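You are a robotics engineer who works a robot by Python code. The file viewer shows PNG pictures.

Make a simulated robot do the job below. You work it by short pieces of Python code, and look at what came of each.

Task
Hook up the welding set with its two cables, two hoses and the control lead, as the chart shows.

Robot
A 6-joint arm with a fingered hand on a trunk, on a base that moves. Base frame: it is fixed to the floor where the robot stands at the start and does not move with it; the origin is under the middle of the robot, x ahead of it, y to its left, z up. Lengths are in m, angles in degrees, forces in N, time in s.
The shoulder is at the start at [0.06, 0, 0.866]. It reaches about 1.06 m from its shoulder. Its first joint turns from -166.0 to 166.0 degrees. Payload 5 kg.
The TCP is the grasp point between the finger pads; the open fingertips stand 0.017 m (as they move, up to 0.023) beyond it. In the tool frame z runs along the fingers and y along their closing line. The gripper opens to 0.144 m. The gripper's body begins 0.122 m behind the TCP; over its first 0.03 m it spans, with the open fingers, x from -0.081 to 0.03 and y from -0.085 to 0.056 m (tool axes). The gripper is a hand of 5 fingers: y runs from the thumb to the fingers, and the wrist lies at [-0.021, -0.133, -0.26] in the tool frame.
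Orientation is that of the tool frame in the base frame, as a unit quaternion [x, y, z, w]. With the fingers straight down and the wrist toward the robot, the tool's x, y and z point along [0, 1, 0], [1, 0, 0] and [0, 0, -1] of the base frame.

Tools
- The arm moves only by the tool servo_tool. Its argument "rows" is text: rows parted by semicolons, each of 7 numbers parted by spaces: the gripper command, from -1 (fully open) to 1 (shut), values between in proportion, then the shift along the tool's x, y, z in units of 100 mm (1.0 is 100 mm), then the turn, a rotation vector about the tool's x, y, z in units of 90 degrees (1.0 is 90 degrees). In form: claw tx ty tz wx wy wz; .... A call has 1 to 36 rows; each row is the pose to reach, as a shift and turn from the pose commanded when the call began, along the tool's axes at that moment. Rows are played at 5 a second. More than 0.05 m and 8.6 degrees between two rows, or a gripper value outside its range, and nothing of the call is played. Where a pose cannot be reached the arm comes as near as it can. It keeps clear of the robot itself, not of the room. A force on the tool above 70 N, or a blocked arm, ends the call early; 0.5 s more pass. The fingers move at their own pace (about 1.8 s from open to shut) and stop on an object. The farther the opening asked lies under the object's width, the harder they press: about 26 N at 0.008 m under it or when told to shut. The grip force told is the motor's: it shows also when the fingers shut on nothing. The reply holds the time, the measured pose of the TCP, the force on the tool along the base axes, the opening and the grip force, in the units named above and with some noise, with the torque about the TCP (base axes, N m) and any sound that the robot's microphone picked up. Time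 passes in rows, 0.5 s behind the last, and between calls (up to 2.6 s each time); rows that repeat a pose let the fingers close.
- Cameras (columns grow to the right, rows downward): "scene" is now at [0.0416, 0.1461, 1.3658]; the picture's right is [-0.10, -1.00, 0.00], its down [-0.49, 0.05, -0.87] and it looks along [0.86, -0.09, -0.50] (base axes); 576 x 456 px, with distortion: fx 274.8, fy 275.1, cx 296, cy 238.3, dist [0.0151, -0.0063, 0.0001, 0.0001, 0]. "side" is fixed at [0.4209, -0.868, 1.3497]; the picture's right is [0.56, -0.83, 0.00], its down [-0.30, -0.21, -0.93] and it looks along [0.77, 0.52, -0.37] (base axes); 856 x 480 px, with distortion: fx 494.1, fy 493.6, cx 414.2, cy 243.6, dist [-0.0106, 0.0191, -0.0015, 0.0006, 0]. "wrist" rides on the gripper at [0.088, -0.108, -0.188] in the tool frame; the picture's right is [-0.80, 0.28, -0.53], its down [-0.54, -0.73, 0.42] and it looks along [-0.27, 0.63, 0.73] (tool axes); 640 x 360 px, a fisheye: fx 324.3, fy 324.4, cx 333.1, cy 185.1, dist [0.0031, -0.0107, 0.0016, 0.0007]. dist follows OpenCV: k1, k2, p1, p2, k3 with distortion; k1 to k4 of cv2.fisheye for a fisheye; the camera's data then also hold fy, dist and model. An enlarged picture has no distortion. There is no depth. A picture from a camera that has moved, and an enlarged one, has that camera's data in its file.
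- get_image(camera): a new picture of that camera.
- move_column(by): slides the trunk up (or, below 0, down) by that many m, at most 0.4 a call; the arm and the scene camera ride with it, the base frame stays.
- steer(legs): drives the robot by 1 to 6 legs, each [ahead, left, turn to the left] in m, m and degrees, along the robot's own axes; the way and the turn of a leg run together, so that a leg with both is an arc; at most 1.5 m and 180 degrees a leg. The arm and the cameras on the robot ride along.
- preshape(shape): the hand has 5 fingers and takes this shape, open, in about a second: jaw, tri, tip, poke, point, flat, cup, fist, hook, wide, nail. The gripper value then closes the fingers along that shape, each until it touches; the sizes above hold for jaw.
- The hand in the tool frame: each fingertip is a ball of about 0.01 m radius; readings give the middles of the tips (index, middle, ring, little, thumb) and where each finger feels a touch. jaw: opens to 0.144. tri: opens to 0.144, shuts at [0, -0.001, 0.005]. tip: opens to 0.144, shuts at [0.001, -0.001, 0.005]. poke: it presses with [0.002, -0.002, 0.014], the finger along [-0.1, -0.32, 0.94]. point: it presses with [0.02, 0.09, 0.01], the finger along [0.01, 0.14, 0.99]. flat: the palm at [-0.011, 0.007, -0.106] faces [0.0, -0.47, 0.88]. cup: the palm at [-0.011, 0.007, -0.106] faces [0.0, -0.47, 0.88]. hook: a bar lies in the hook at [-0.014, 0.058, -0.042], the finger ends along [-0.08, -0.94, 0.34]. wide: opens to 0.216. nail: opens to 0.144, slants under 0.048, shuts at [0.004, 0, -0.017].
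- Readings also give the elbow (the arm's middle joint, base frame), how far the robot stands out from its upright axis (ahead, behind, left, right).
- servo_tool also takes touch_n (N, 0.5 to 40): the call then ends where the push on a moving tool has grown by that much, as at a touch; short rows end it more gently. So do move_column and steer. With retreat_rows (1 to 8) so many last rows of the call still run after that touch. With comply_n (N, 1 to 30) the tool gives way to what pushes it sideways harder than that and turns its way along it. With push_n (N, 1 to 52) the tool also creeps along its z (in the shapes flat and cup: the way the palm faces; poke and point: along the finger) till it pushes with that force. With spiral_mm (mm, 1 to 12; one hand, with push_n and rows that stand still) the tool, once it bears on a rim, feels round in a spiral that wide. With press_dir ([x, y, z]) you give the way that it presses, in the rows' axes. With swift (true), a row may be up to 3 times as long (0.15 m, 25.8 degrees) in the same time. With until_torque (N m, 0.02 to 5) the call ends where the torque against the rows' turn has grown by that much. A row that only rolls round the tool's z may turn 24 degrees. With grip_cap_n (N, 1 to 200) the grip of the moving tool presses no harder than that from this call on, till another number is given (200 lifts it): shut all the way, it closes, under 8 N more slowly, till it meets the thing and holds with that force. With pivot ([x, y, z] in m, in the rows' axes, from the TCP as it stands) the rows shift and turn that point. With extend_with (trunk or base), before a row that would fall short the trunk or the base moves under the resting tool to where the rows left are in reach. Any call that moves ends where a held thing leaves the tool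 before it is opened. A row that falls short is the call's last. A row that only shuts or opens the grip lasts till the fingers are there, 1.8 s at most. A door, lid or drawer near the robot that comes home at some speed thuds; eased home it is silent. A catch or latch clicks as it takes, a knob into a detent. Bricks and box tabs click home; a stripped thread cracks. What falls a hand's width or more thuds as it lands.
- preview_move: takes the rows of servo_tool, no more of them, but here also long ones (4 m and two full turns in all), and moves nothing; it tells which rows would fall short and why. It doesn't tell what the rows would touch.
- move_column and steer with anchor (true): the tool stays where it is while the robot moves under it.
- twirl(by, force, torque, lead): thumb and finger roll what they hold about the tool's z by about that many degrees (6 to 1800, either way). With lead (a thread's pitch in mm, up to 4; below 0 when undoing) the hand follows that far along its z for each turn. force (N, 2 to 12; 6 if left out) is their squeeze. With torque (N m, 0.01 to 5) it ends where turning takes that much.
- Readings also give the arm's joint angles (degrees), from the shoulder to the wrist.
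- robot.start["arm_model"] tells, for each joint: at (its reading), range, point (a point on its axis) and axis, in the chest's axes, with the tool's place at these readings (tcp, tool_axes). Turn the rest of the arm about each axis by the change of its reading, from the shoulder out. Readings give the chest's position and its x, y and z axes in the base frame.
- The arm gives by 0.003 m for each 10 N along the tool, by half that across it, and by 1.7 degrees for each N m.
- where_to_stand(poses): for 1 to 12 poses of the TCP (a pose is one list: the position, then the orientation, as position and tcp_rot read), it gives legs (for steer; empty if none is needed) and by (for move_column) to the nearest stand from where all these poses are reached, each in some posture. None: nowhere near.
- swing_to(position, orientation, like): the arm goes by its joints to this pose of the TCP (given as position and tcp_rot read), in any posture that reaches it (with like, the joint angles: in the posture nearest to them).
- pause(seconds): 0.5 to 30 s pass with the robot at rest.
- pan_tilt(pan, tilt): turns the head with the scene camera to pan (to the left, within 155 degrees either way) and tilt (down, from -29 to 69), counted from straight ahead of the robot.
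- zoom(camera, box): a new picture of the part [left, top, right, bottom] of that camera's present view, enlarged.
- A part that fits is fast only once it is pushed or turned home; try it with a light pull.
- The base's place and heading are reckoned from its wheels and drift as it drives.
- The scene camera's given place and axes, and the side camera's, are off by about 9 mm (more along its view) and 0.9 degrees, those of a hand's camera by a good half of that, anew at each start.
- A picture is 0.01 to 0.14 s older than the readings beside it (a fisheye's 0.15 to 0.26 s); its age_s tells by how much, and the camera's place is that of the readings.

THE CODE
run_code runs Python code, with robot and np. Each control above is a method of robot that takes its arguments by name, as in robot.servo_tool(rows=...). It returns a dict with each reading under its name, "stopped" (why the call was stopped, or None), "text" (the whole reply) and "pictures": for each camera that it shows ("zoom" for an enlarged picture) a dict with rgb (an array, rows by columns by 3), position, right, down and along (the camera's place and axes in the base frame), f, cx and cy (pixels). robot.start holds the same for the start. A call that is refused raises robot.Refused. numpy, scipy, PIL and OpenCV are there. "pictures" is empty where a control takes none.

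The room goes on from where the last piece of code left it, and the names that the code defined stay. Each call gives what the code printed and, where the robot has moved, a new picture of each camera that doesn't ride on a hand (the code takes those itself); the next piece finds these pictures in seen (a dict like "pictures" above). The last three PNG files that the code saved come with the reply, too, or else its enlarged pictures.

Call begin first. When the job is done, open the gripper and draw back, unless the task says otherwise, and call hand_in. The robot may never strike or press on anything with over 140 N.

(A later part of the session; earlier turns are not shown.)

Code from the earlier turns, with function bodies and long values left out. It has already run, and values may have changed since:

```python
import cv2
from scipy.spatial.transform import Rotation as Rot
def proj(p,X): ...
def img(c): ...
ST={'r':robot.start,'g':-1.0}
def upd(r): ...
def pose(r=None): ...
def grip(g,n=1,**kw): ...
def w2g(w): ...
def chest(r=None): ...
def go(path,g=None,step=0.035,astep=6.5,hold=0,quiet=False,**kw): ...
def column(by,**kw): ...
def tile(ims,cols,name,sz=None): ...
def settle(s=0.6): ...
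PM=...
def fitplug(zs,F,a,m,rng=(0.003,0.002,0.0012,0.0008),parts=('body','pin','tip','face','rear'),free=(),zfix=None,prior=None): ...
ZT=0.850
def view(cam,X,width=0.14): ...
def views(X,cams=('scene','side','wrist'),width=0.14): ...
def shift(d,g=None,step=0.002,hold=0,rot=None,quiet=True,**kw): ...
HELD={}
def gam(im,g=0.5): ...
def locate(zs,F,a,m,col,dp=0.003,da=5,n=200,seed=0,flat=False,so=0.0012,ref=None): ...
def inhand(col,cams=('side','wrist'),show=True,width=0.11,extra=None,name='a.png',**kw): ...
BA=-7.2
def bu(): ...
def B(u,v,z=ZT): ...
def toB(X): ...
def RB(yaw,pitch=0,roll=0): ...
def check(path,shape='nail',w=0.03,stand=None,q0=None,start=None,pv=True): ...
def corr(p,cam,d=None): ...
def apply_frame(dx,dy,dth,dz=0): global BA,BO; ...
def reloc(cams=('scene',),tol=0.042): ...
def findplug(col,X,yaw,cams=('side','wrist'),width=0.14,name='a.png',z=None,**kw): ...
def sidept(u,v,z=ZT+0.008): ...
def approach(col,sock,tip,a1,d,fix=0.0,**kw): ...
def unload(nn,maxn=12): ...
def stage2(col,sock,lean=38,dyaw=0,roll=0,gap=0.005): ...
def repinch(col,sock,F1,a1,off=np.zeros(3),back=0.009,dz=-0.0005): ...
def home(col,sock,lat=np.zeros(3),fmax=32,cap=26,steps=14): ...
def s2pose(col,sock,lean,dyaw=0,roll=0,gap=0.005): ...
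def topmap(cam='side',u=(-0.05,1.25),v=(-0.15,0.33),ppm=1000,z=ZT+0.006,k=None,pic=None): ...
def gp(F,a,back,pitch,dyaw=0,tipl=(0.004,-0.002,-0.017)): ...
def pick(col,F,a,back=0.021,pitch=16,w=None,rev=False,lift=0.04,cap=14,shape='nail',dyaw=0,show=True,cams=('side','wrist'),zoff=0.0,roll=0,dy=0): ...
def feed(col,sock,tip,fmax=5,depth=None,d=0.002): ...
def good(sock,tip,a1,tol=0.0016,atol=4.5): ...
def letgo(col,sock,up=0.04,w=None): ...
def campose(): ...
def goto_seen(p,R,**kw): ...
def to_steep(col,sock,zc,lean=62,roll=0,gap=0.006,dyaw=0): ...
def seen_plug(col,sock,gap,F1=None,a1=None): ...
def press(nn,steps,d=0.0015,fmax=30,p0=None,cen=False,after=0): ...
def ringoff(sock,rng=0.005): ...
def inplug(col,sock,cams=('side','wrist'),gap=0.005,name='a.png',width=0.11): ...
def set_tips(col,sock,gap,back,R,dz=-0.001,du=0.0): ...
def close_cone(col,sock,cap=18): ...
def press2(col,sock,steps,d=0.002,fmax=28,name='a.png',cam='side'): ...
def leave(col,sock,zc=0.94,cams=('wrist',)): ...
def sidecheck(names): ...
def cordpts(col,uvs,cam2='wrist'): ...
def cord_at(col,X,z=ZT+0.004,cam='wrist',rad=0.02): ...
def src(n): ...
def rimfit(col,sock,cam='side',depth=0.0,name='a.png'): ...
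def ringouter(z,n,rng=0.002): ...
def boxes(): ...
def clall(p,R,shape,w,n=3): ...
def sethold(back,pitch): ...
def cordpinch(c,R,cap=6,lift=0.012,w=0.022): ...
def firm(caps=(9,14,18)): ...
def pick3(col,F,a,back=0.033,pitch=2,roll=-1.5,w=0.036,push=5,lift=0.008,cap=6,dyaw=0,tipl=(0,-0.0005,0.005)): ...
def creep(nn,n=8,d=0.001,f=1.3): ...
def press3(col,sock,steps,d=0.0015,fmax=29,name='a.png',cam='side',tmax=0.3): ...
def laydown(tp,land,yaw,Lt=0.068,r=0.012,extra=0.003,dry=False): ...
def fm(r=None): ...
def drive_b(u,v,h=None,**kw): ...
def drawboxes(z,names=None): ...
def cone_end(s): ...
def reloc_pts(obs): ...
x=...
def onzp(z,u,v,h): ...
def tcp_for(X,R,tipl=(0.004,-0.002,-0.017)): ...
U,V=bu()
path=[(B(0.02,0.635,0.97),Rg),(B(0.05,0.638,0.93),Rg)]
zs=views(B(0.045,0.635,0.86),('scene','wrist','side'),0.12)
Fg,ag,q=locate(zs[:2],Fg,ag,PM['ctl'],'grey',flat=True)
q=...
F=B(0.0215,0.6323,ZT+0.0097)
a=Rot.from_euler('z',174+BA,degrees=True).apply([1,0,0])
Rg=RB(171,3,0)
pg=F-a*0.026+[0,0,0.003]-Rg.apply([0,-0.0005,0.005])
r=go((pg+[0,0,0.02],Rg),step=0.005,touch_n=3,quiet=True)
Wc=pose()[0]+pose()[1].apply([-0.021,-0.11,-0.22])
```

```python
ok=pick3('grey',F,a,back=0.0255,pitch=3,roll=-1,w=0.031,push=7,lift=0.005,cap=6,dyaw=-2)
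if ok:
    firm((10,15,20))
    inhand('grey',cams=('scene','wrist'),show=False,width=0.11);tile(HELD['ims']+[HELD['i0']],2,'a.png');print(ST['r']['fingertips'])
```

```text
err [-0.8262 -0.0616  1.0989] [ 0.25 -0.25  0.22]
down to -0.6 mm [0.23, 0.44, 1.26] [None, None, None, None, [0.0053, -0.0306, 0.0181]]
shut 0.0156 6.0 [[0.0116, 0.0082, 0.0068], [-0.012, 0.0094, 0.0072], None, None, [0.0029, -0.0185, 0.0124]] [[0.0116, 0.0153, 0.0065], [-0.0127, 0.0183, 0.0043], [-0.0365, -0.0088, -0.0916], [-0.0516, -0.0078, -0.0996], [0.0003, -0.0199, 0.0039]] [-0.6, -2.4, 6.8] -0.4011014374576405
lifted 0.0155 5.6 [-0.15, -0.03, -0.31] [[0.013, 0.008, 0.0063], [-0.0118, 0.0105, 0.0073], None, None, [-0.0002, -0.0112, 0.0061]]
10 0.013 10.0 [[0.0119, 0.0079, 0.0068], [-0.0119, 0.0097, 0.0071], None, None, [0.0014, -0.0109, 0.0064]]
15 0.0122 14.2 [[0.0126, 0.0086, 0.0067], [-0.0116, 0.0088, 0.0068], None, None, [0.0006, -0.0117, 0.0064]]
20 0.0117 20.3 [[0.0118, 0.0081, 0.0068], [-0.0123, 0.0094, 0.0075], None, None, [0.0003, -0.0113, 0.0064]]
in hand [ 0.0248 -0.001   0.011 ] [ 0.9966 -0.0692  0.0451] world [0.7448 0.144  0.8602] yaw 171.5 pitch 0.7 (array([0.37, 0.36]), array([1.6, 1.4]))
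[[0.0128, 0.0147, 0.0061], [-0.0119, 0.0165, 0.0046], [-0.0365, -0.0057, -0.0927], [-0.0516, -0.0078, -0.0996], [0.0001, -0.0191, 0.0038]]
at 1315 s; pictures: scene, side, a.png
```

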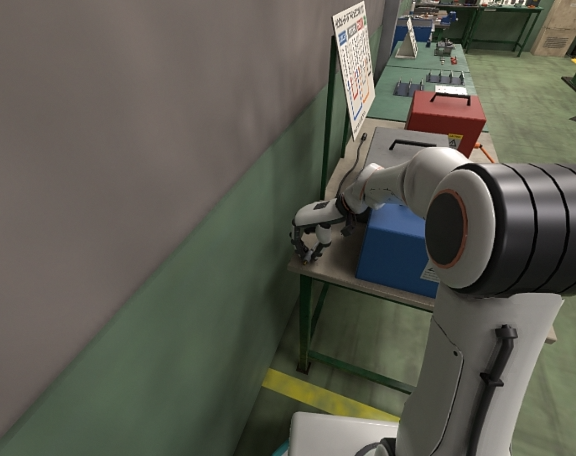

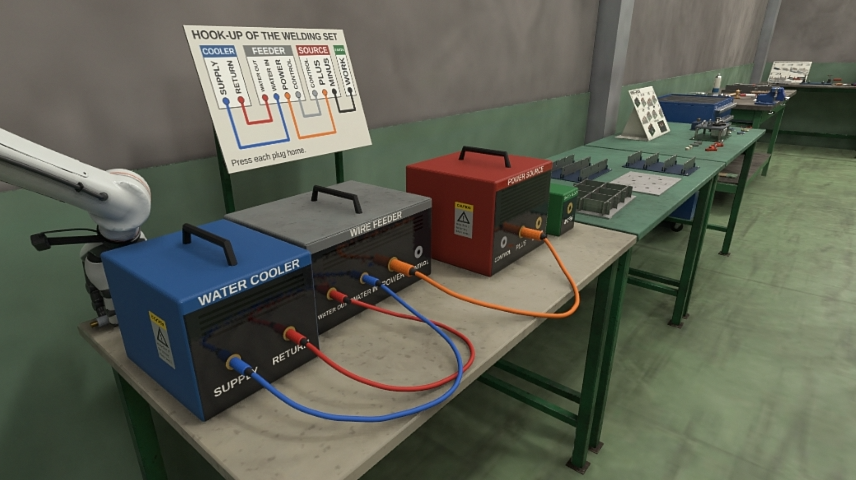

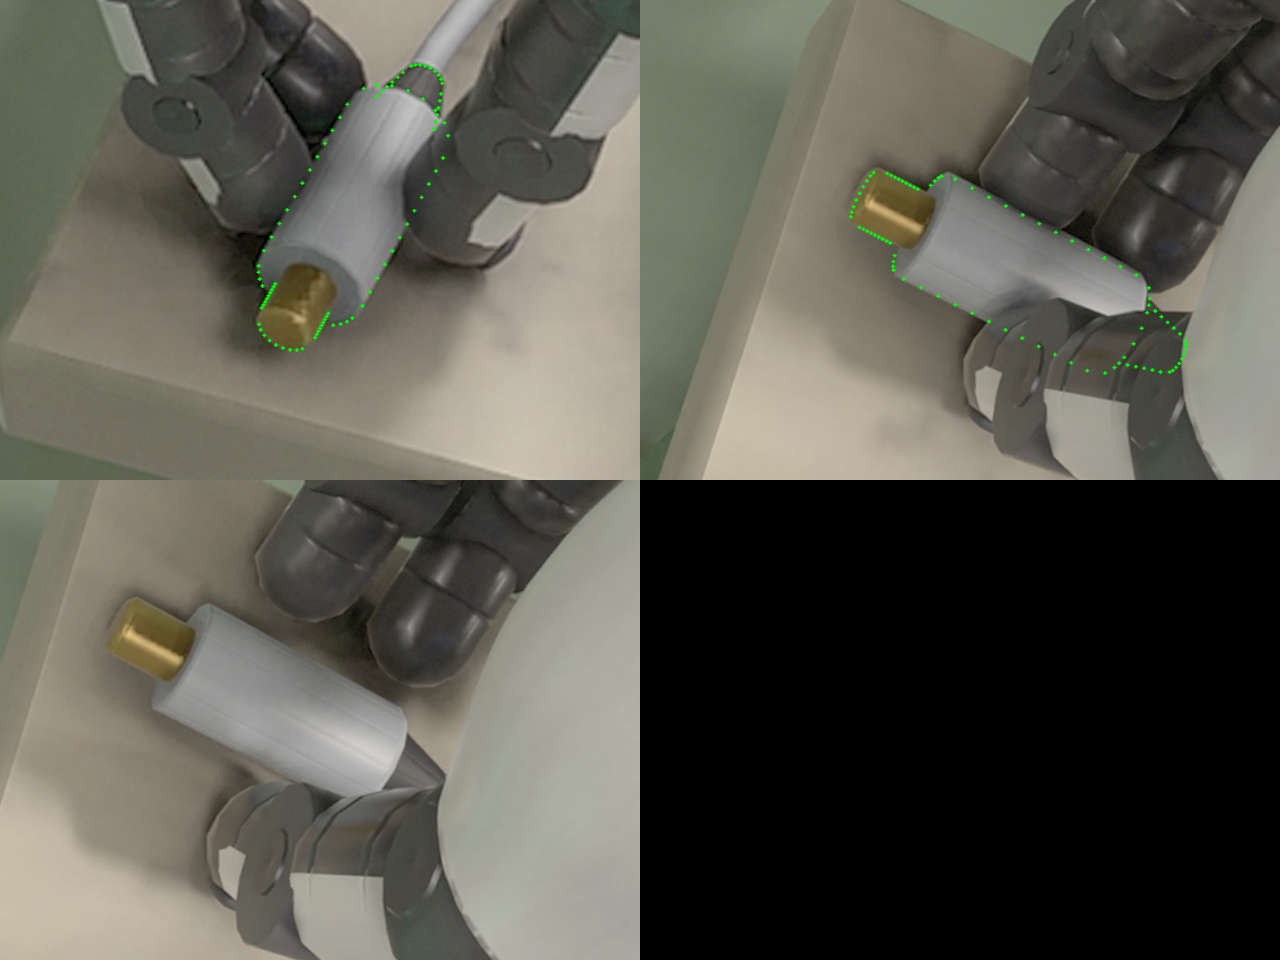

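```python
r=grip(1,3,grip_cap_n=15);shift([0,0,0.01],step=0.004,hold=1);settle(1)
def wristcrop():
    return robot.zoom(camera='wrist',box=WB)['pictures']['zoom']['rgb']
P=corr(img('wrist'),'wrist');uv=proj(P,pose()[0]+pose()[1].apply([0.012,0,0.008]));WB=[int(uv[0]-64),int(uv[1]-36),int(uv[0]+64),int(uv[1]+36)]
ims=[gam(wristcrop(),0.6)];print(ST['r']['grasp_force'],ST['r']['grip_width'],ST['r'].get('touch'))
for k in range(2):
    r=settle(20);print(r['grasp_force'],r['grip_width'],r.get('touch'),r['mean force']);ims.append(gam(wristcrop(),0.6))
d=np.abs(ims[0].astype(int)-ims[2].astype(int)).astype('uint8')*3
tile(ims+[d],2,'a.png')
```

```text
14.8 0.0115 [[0.0115, 0.0076, 0.0075], [-0.0109, 0.0096, 0.0071], None, None, [0.0007, -0.0112, 0.0059]]
14.8 0.012 [[0.0122, 0.0084, 0.0062], [-0.0108, 0.0097, 0.0054], None, None, [0.0005, -0.0116, 0.0059]] [0.03, -0.04, -0.38]
14.9 0.0122 [[0.012, 0.0073, 0.0077], [-0.0111, 0.0095, 0.0073], None, None, [0.0011, -0.0106, 0.0056]] [-0.1, 0.0, -0.36]
at 1358 s; pictures: scene, side, a.png
```

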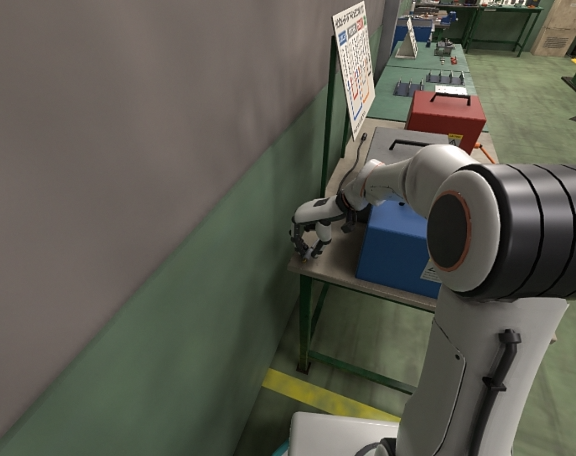

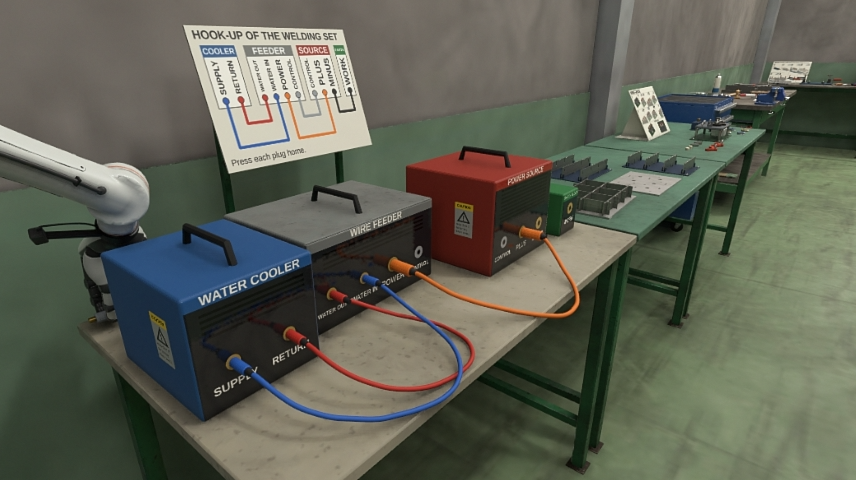

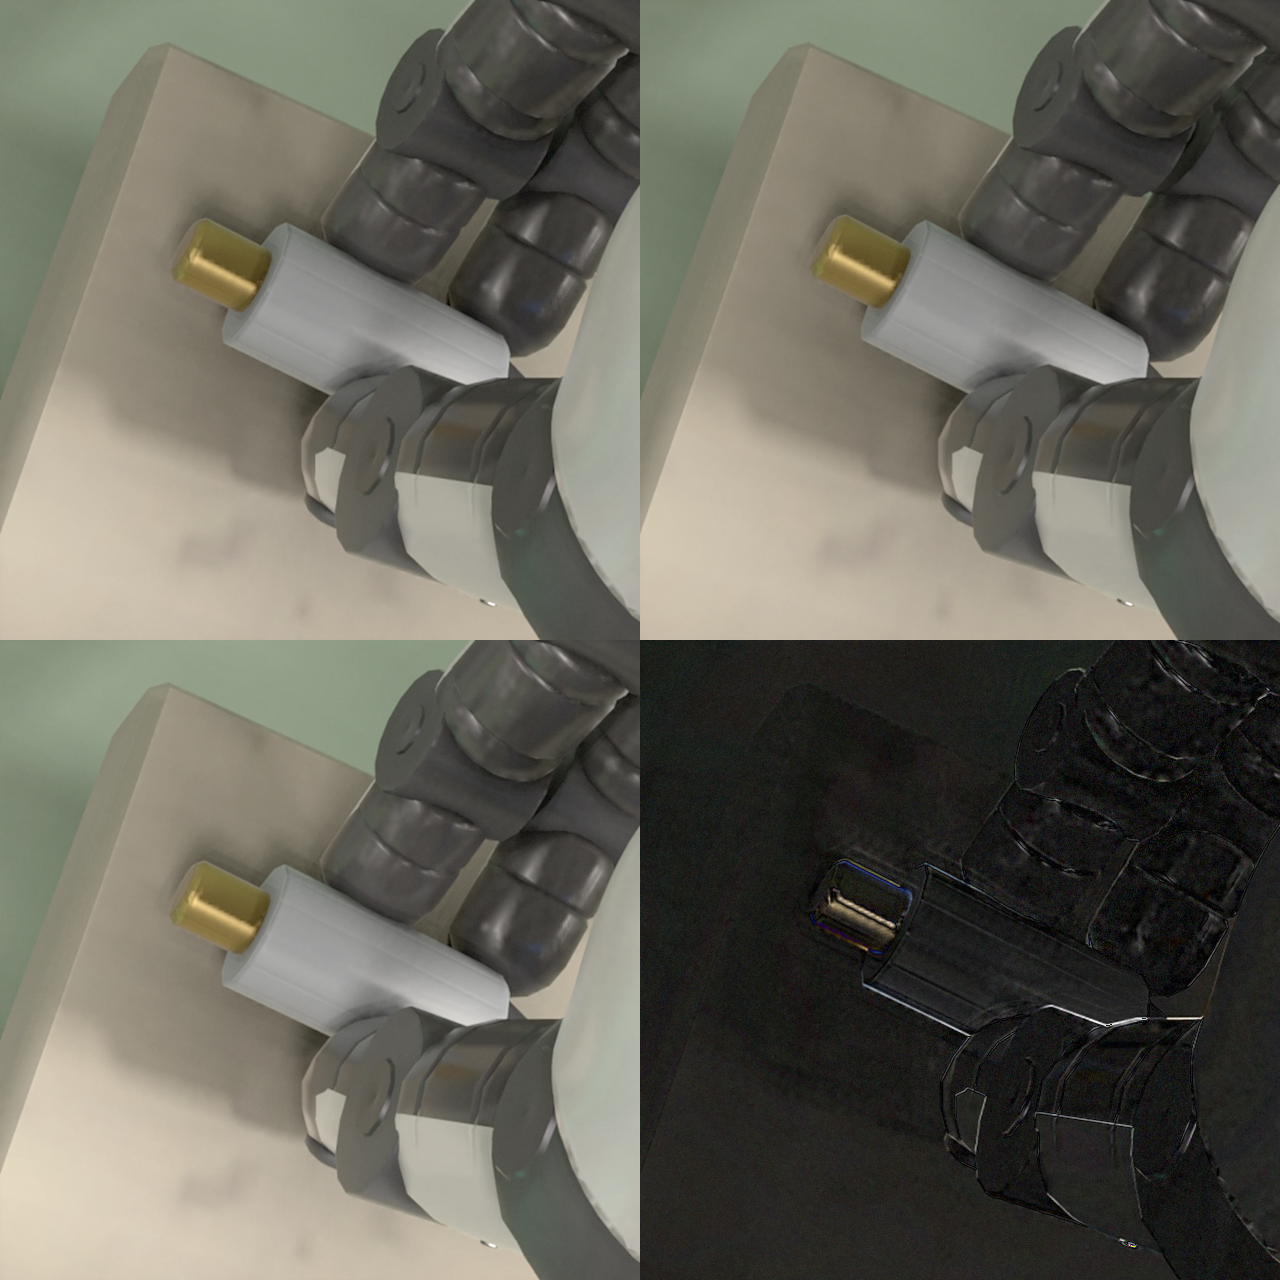

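```python
X,Y,H=ST['r']['robot x, y, heading'];c=chest()[0]
q=check([(B(0.03,0.62,1.0),RB(165,10,0)),(B(0.02,0.59,1.15),RB(140,25,0))],'tri')
st=(c[0],c[1],H,1.178);s0=(B(0.02,0.59,1.328),RB(140,25,0))
for yaw,pit in ((100,60),(90,80),(70,80),(50,80)):
    print(yaw,pit)
    check([(B(0.04,0.57,1.45),RB(115,45)),(B(0.06,0.57,1.6),RB(yaw,pit)),(B(0.06,0.57,1.72),RB(yaw,pit)),(B(0.06,0.57,1.84),RB(yaw,pit))],'tri',stand=st,q0=q,start=s0)
```

```text
[0.03 0.62 1.  ] [ -2.   9. 100.  19.  76. -92.] min|j6| 63 maxj4 106 (0.01, 'wrist', 'cooler handle') 
[0.02 0.59 1.15] [  5.   0.  92.  16.  89. -65.] min|j6| 78 maxj4 99 (0.063, 'thumb', 'cooler') 
every row is in reach
100 60
[0.04 0.57 1.45] [ 14.  -4.  88.  25.  90. -39.] min|j6| 90 maxj4 91 (0.173, 'index', 'wall') 
[0.06 0.57 1.6 ] [ 17.  -5.  75.  31.  88. -14.] min|j6| 88 maxj4 86 (0.198, 'index', 'wall') 
[0.06 0.57 1.72] [ 17.  14.  31.  19. 107.  -1.] min|j6| 91 maxj4 67 (0.204, 'index', 'wall') 
[0.06 0.57 1.84] [ 18.  20.  12.  22. 106.  11.] min|j6| 106 maxj4 12 (0.204, 'index', 'wall') IK ERR 0.068
90 80
[0.04 0.57 1.45] [ 14.  -4.  88.  25.  90. -39.] min|j6| 90 maxj4 91 (0.173, 'index', 'wall') 
[0.06 0.57 1.6 ] [ 18. -16.  98.  57.  68. -10.] min|j6| 68 maxj4 98 (0.199, 'index', 'wall') 
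[0.06 0.57 1.72] [18. -9. 73. 45. 75.  6.] min|j6| 69 maxj4 93 (0.211, 'index', 'wall') 
[0.06 0.57 1.84] [18. 15. 21. 29. 92. 26.] min|j6| 77 maxj4 67 (0.211, 'index', 'wall') 
70 80
[0.04 0.57 1.45] [ 14.  -4.  88.  25.  90. -39.] min|j6| 90 maxj4 91 (0.173, 'index', 'wall') 
[0.06 0.57 1.6 ] [  6. -28. 107.  43.  35.  24.] min|j6| 35 maxj4 107 (0.2, 'index', 'wall') 
[0.06 0.57 1.72] [  6. -20.  83.  23.  48.  39.] min|j6| 38 maxj4 102 (0.205, 'thumb', 'wall') 
[0.06 0.57 1.84] [ 6. -4. 46.  8. 70. 47.] min|j6| 52 maxj4 78 (0.205, 'thumb', 'wall') 
50 80
[0.04 0.57 1.45] [ 14.  -4.  88.  25.  90. -39.] min|j6| 90 maxj4 91 (0.173, 'index', 'wall') 
[0.06 0.57 1.6 ] [-17. -32. 110. -53.  32. 120.] min|j6| 25 maxj4 111 (0.198, 'thumb', 'wall') 
[0.06 0.57 1.72] [-17. -23.  86. -43.  47.  99.] min|j6| 36 maxj4 104 (0.198, 'thumb', 'wall') 
[0.06 0.57 1.84] [-17.  -7.  50. -42.  69.  80.] min|j6| 51 maxj4 80 (0.198, 'thumb', 'wall')
at 1358 s; pictures: scene, side
```

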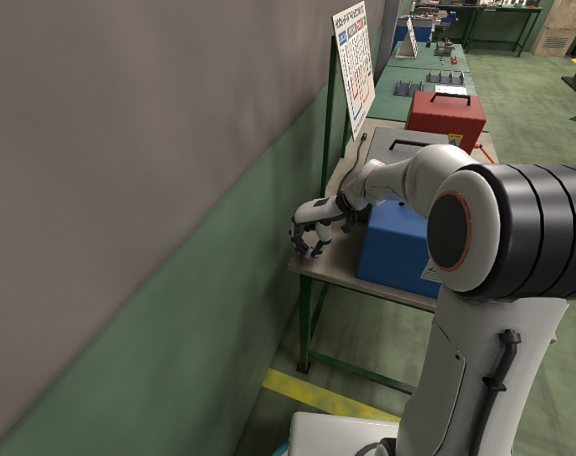

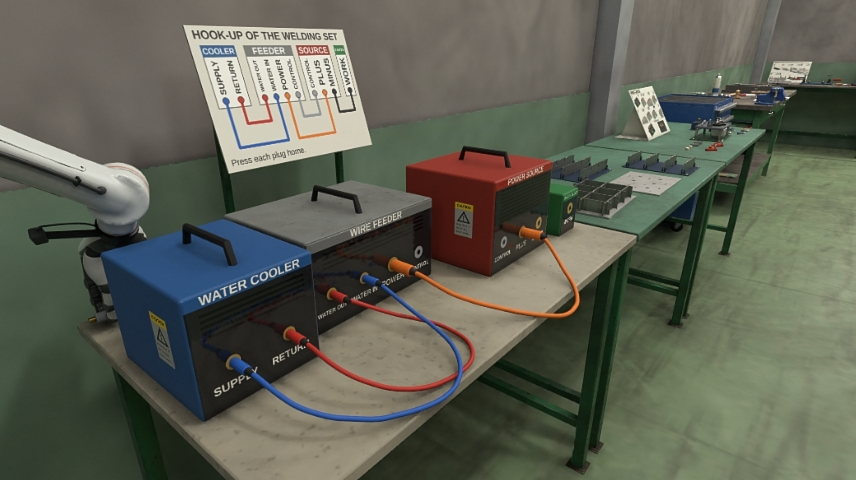

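```python
path=[(B(0.04,0.63,0.96),RB(168,4,0)),(B(0.025,0.615,1.05),RB(160,12,0)),(B(0.02,0.585,1.15),RB(140,25,0))];check(path,'tri')
r=go(path,step=0.012,astep=3,quiet=True,touch_n=5);st=r['stopped'];r=settle();print(st,r['mean force'],r['grasp_force'],r.get('touch'))
if not st:
    r=column(1.178-chest()[0][2],touch_n=5);r=settle();ST['cmd']=pose();print(toB(pose()[0]),r['mean force'],r['grasp_force'],r.get('touch'))
tile([gam(view('scene',B(0.3,0.58,1.0),0.7)['rgb'],0.6),gam(wristcrop(),0.6)],2,'a.png')
```

```text
[0.04 0.63 0.96] [ -5.  10. 103.  23.  66. -95.] min|j6| 62 maxj4 106 (0.017, 'wrist', 'cooler handle') 
[0.025 0.615 1.05 ] [ -2.   5.  97.  16.  80. -84.] min|j6| 70 maxj4 102 (0.067, 'thumb', 'cooler') 
[0.02  0.585 1.15 ] [  6.   0.  92.  16.  89. -65.] min|j6| 82 maxj4 96 (0.085, 'thumb', 'cooler') 
every row is in reach
None [-0.04, -0.35, -0.84] 15.0 [[0.0121, 0.0065, 0.0073], [-0.0108, 0.0091, 0.0068], None, None, [0.0005, -0.0107, 0.0064]]
[0.2304, -0.1356, 1.1766] None
[0.0162 0.5854 1.329 ] [-0.2, 0.03, -0.63] 14.9 [[0.0107, 0.0085, 0.007], [-0.0121, 0.0094, 0.0071], None, None, [-0.0003, -0.0114, 0.0067]]
at 1382 s; pictures: scene, side, a.png
```

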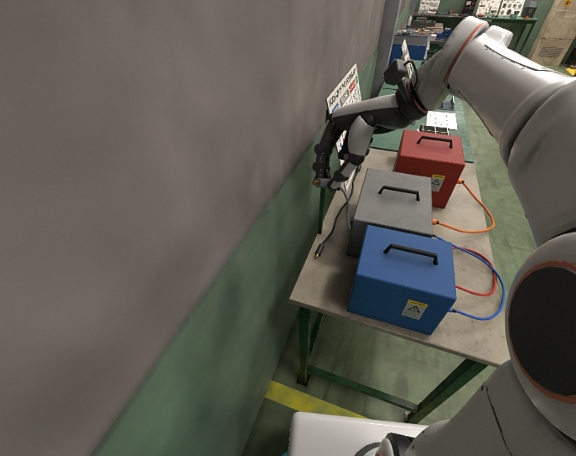

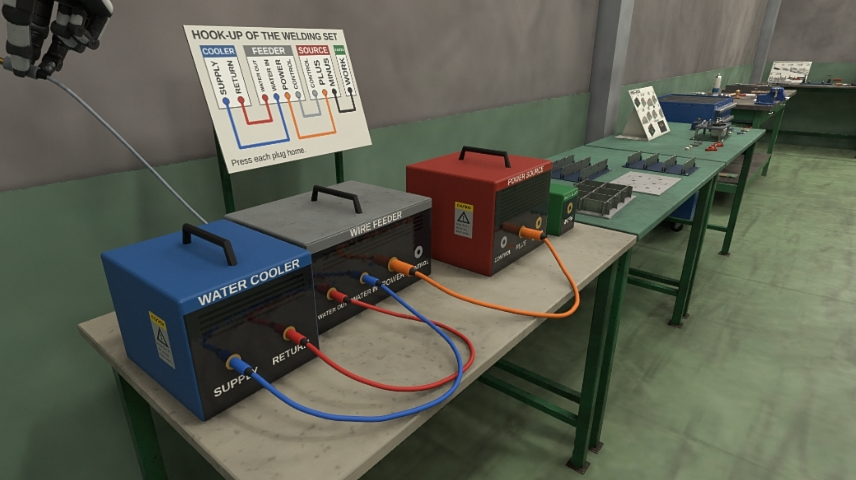

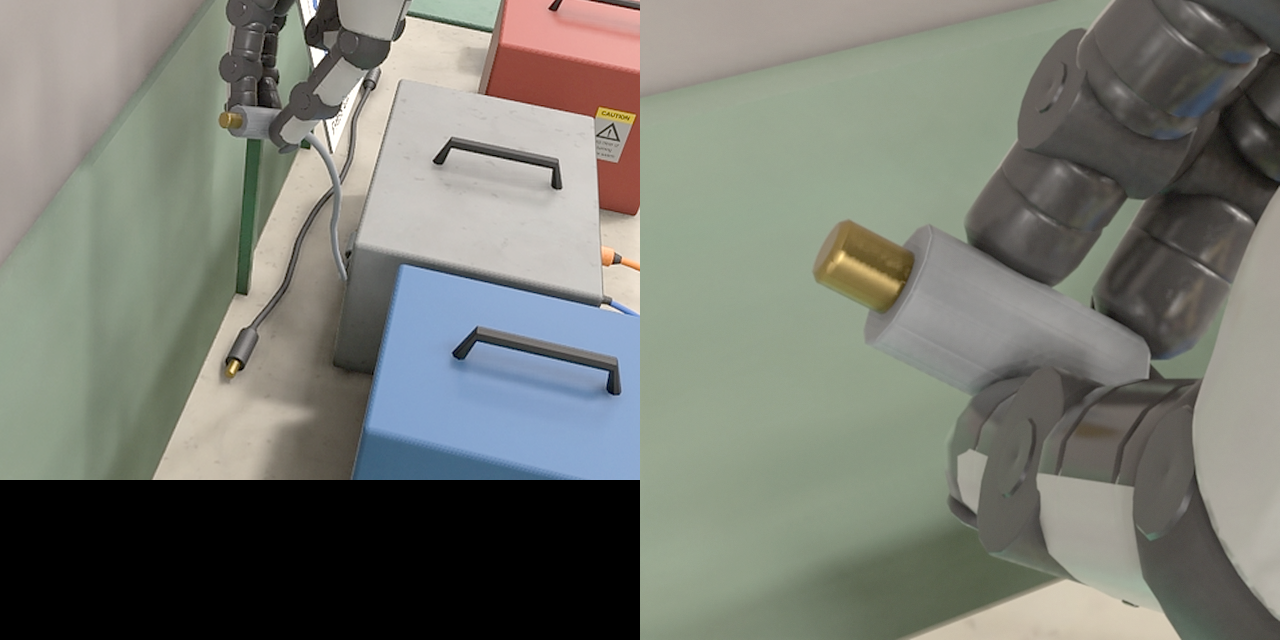

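```python
path=[(B(0.04,0.59,1.44),RB(120,55)),(B(0.07,0.59,1.53),RB(100,78)),(B(0.09,0.585,1.62),RB(85,82))];check(path,'tri')
ims=[]
for wp in path:
    r=go(wp,step=0.01,astep=2.5,quiet=True,touch_n=5);st=r['stopped'];r=settle();print(st,r['mean force'],r['grasp_force'],r.get('touch'))
    ims.append(gam(view('scene',B(0.2,0.58,0.95),0.6)['rgb'],0.6))
    if st: break
tile(ims+[cv2.resize(gam(wristcrop(),0.6),(480,480))],2,'a.png')
```

```text
[0.04 0.59 1.44] [ 15.  -0.  90.  34.  94. -45.] min|j6| 92 maxj4 91 (0.173, 'index', 'wall') 
[0.07 0.59 1.53] [ 17.  -9. 100.  58.  76. -26.] min|j6| 76 maxj4 100 (0.178, 'index', 'wall') 
[0.09  0.585 1.62 ] [ 13. -15.  95.  58.  57.  -1.] min|j6| 57 maxj4 99 (0.19, 'index', 'wall') 
every row is in reach
None [0.16, -0.39, -0.87] 14.7 [[0.0108, 0.0066, 0.0065], [-0.0114, 0.009, 0.0067], None, None, [0.0, -0.011, 0.0059]]
None [-0.12, -0.01, -0.62] 14.7 [[0.0106, 0.0073, 0.0062], [-0.012, 0.0083, 0.0069], None, None, [-0.0002, -0.0104, 0.0062]]
None [0.32, 0.13, -0.99] 14.5 [[0.0121, 0.0072, 0.0066], [-0.0109, 0.0091, 0.0069], None, None, [0.0011, -0.0105, 0.0061]]
at 1398 s; pictures: scene, side, a.png
```

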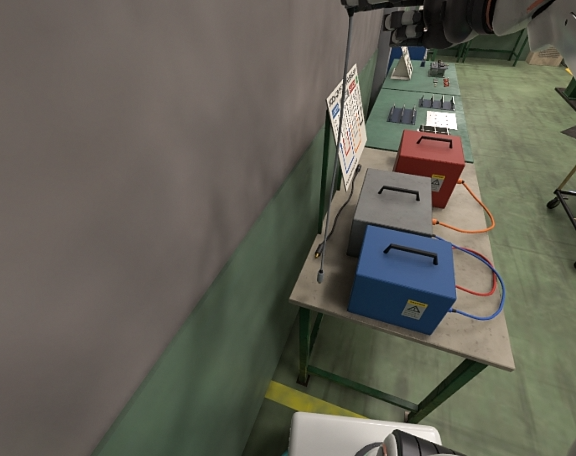

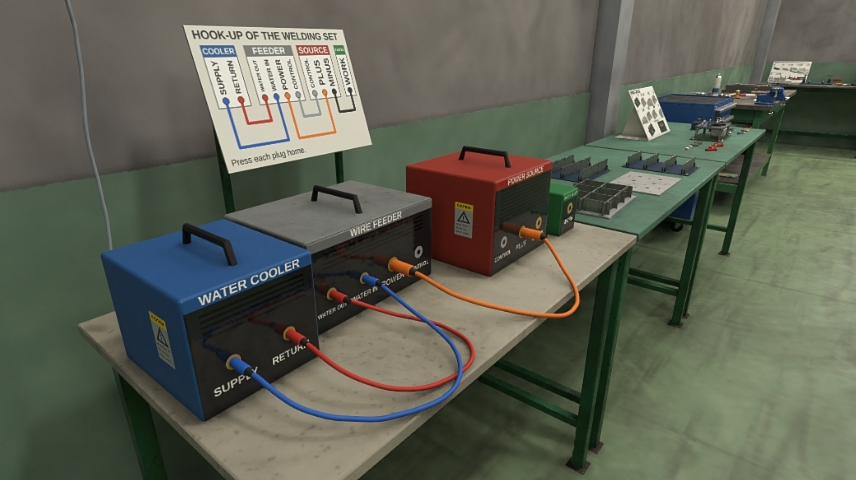

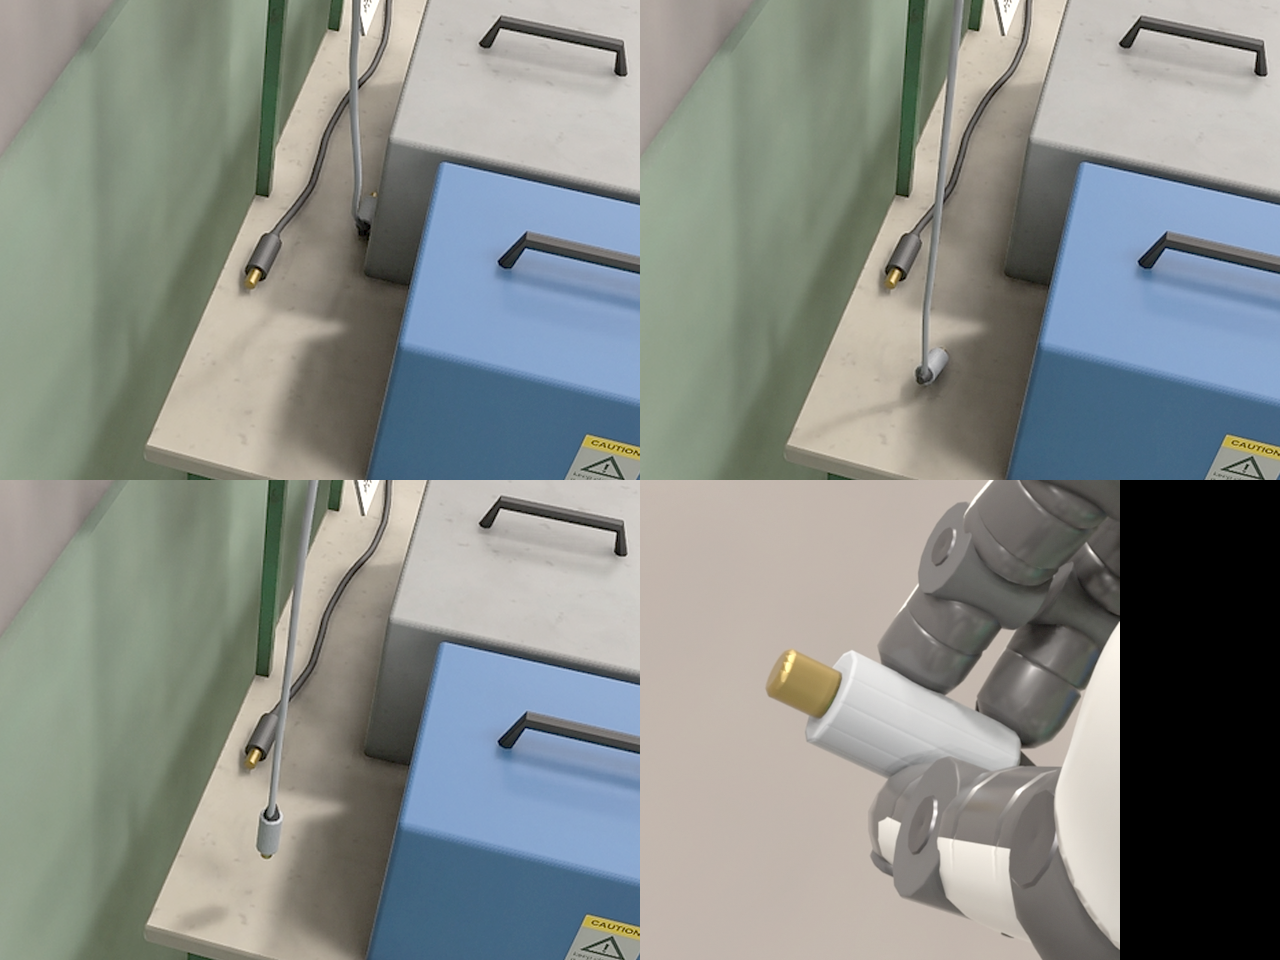

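```python
path=[(B(0.07,0.57,1.74),RB(78,82)),(B(0.05,0.55,1.86),RB(72,84))];check(path,'tri')
r=go(path,step=0.012,astep=2.5,quiet=True,touch_n=5);r=settle(1);print(r['mean force'],r['grasp_force'],r.get('touch'),toB(pose()[0]))
upd(robot.pan_tilt(pan=-10,tilt=20))
r=drive_b(-0.5,-0.47,touch_n=8);print(r['stopped'],ST['r']['grasp_force'],ST['r'].get('touch'))
```

```text
[0.07 0.57 1.74] [ 12. -14.  76.  37.  58.  25.] min|j6| 56 maxj4 92 (0.199, 'thumb', 'wall') 
[0.05 0.55 1.86] [11. -5. 46. 17. 70. 44.] min|j6| 60 maxj4 72 (0.212, 'thumb', 'wall') 
every row is in reach
[0.06, 0.22, -0.98] 15.3 [[0.012, 0.0066, 0.0071], [-0.0104, 0.0087, 0.0074], None, None, [0.0014, -0.0111, 0.0059]] [0.0524 0.5453 1.8603]
[0.1356, -0.9335, 10.5] None
at [-0.499 -0.491] 15.1 hand [ 0.021 -0.257  1.86 ]
None 15.0 [[0.0119, 0.0077, 0.0067], [-0.0116, 0.0087, 0.0069], None, None, [0.001, -0.0115, 0.0066]]
at 1431 s; pictures: scene, side
```

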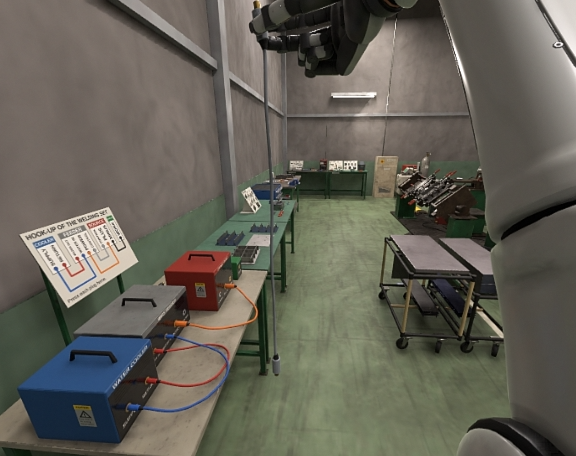

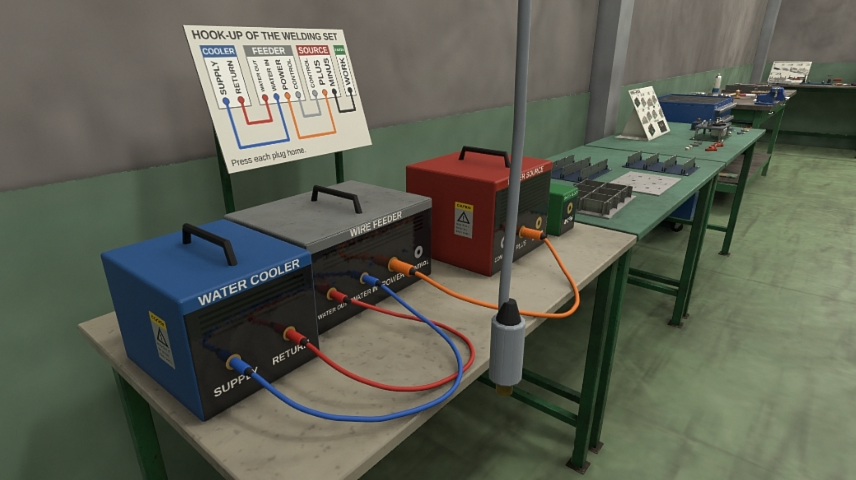

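```python
r=drive_b(-0.5,-0.491,85,touch_n=8);print(r['stopped'])
upd(robot.pan_tilt(pan=-40,tilt=35))
r=drive_b(0.1,-0.55,touch_n=8);print(r['stopped'],ST['r']['grasp_force'],ST['r'].get('touch'))
z1=view('scene',B(0.7,0.2,0.92),0.9);tile([drawboxes(z1)],1,'a.png')
```

```text
[0.1321, -0.9356, 78.5] None
at [-0.502 -0.493] 83.0 hand [-0.525  0.077  1.861]
None
[0.7372, -1.0385, 79.0] None
at [ 0.109 -0.547] 83.6 hand [0.081 0.024 1.86 ]
None 14.9 [[0.0113, 0.009, 0.0073], [-0.0107, 0.0096, 0.0062], None, None, [0.0011, -0.0114, 0.0068]]
at 1456 s; pictures: scene, side, a.png
```

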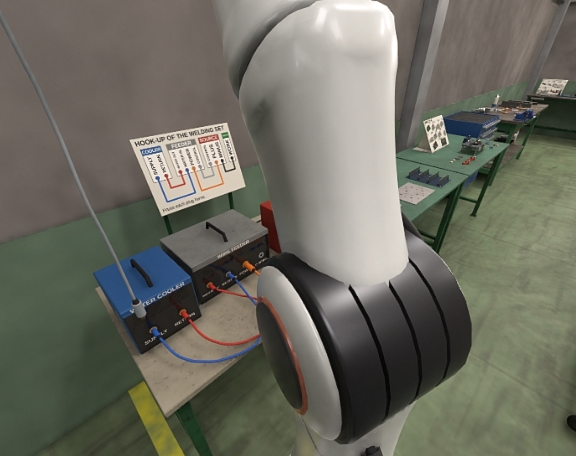

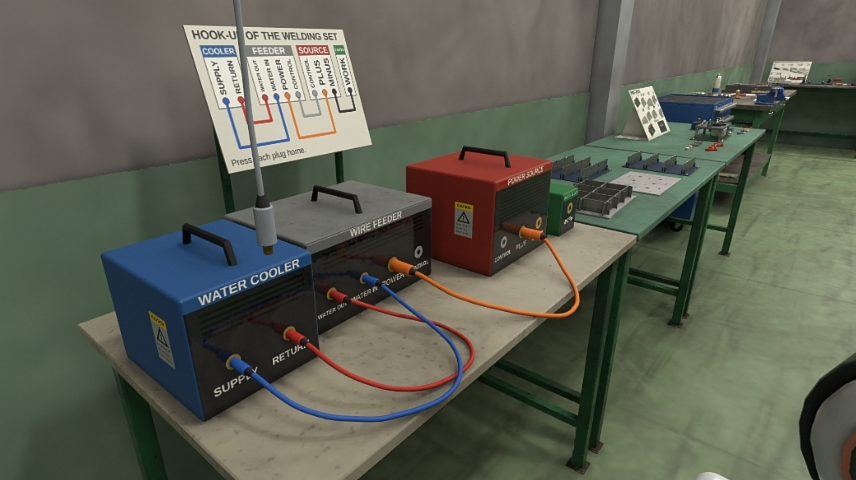

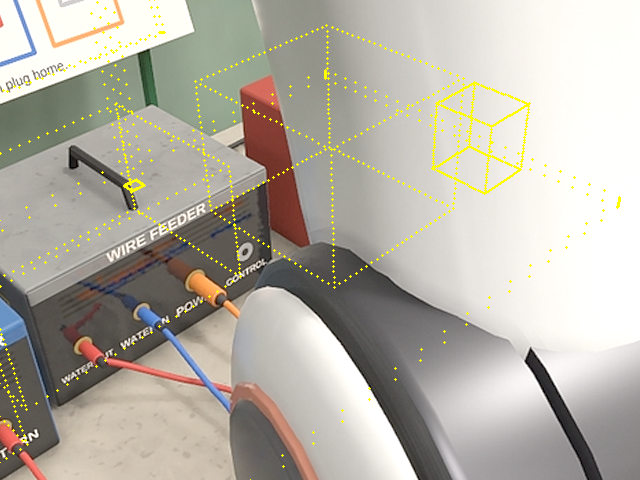

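```python
apply_frame(-x[0],-x[1],-x[2])
upd(robot.pan_tilt(pan=-10,tilt=38));settle()
names=['SUP','RET','WIN','POW']
zs=[view('scene',cone_end(s),0.16) for s in names]
ims=[]
for z,s in zip(zs,names):
    im=np.ascontiguousarray(gam(z['rgb'],0.65)).copy();cv2.drawMarker(im,(320,240),(0,255,0),cv2.MARKER_CROSS,14,1);ims.append(im)
tile(ims,2,'a.png')
```

```text
at 1458 s; pictures: scene, side, a.png
```

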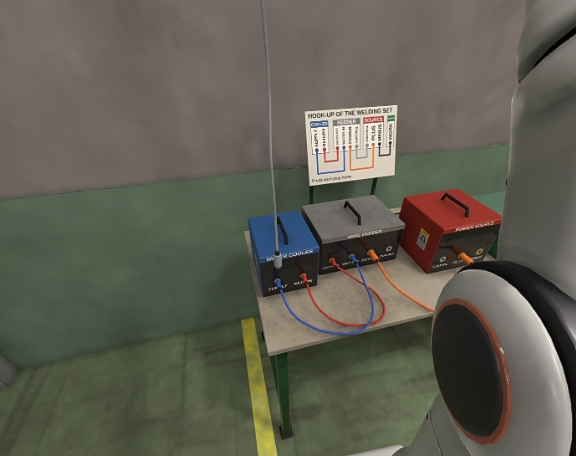

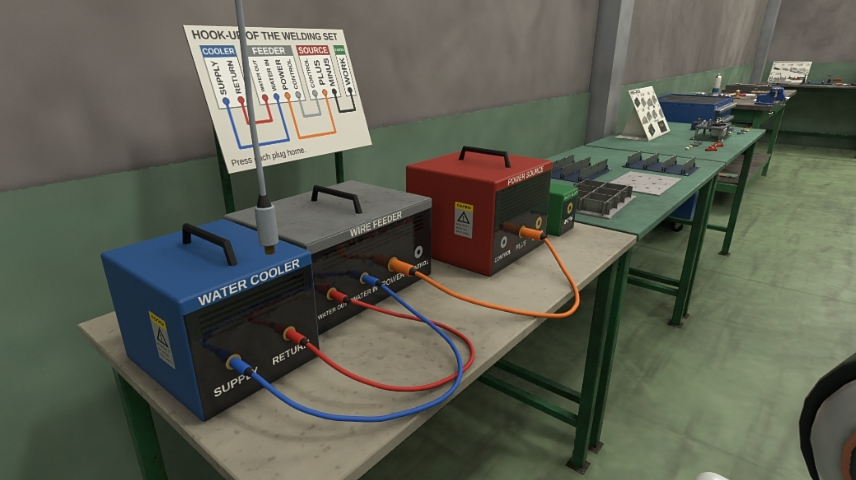

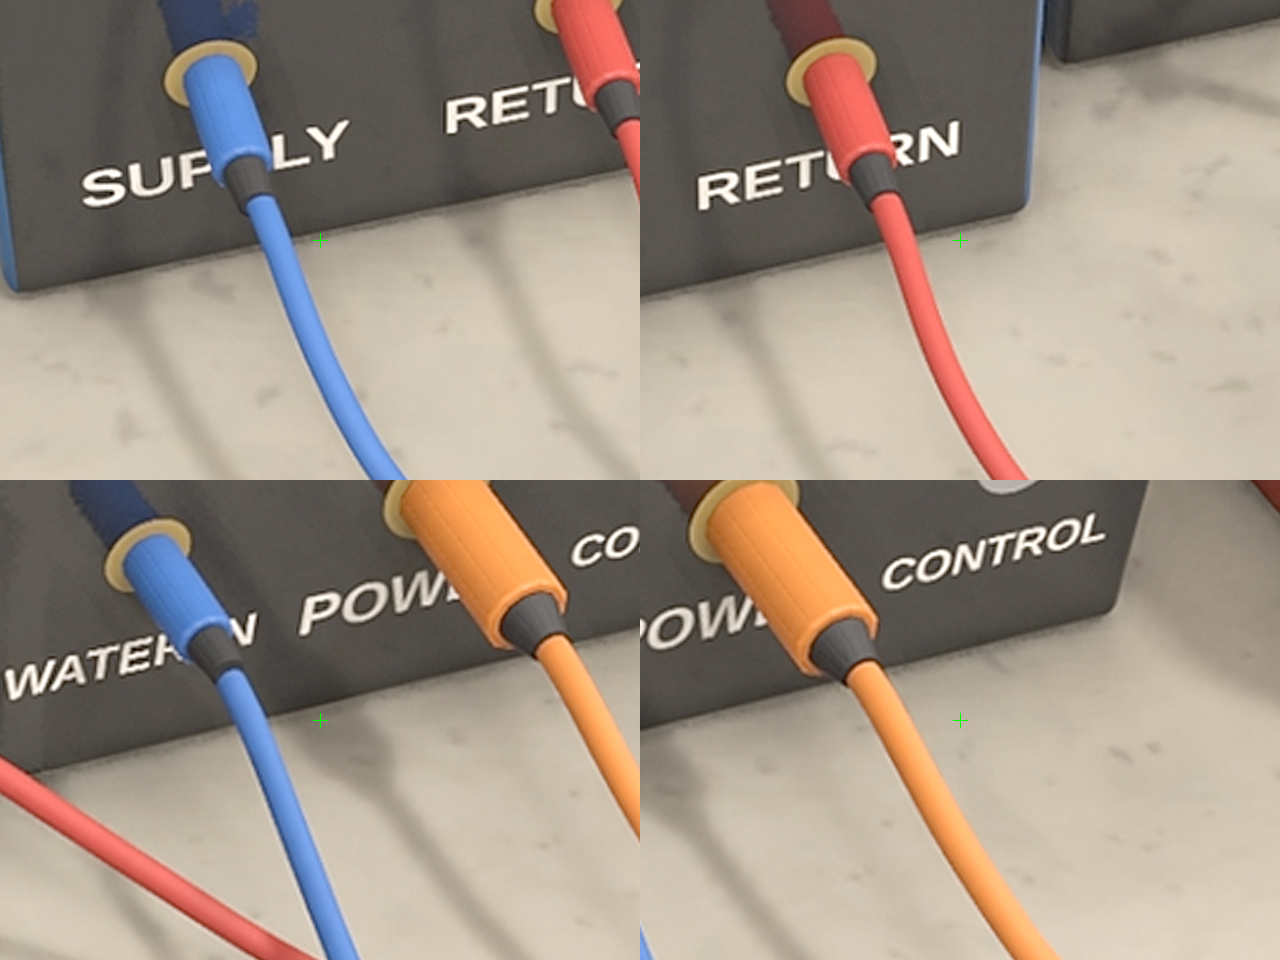

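```python
x=reloc_pts([(zs[0],cone_end('SUP'),(261,208),1),(zs[1],cone_end('RET'),(885-640,205),1),(zs[2],cone_end('WIN'),(230,678-480),1),(zs[3],cone_end('POW'),(862-640,675-480),1)])
apply_frame(*x)
r=drive_b(0.48,-0.53,touch_n=8);print(r['stopped'],ST['r']['grasp_force'],ST['r'].get('touch'))
upd(robot.pan_tilt(pan=0,tilt=42));settle()
reloc(('scene',))
X,Y,H=ST['r']['robot x, y, heading'];print('at',toB([X,Y,0])[:2].round(3),round(H-BA,1),toB(pose()[0]),ST['r']['joint angles'])
```

```text
[-11.4  26.9] 1.3 [-1.7  0.5  0.8  0.   0.1 -0.3  0.9 -0.7]
[1.122, -1.0925, 79.1] None
at [ 0.485 -0.531] 84.8 hand [0.439 0.04  1.86 ]
None 14.8 [[0.0123, 0.0065, 0.0065], [-0.0114, 0.0092, 0.0077], None, None, [0.0004, -0.0103, 0.006]]
scene r ['CF', 'CS', 'MINUS', 'WORK']
reloc [7.8 2.7] 0.07 res 0.2 4
at [ 0.476 -0.534] 84.7 [0.4312 0.0369 1.8601] [12.2, -4.3, 0.0, 45.8, 18.4, 70.7, 42.9]
at 1469 s; pictures: scene, side, 2356_zoom.png, 2357_zoom.png, 2358_zoom.png
```

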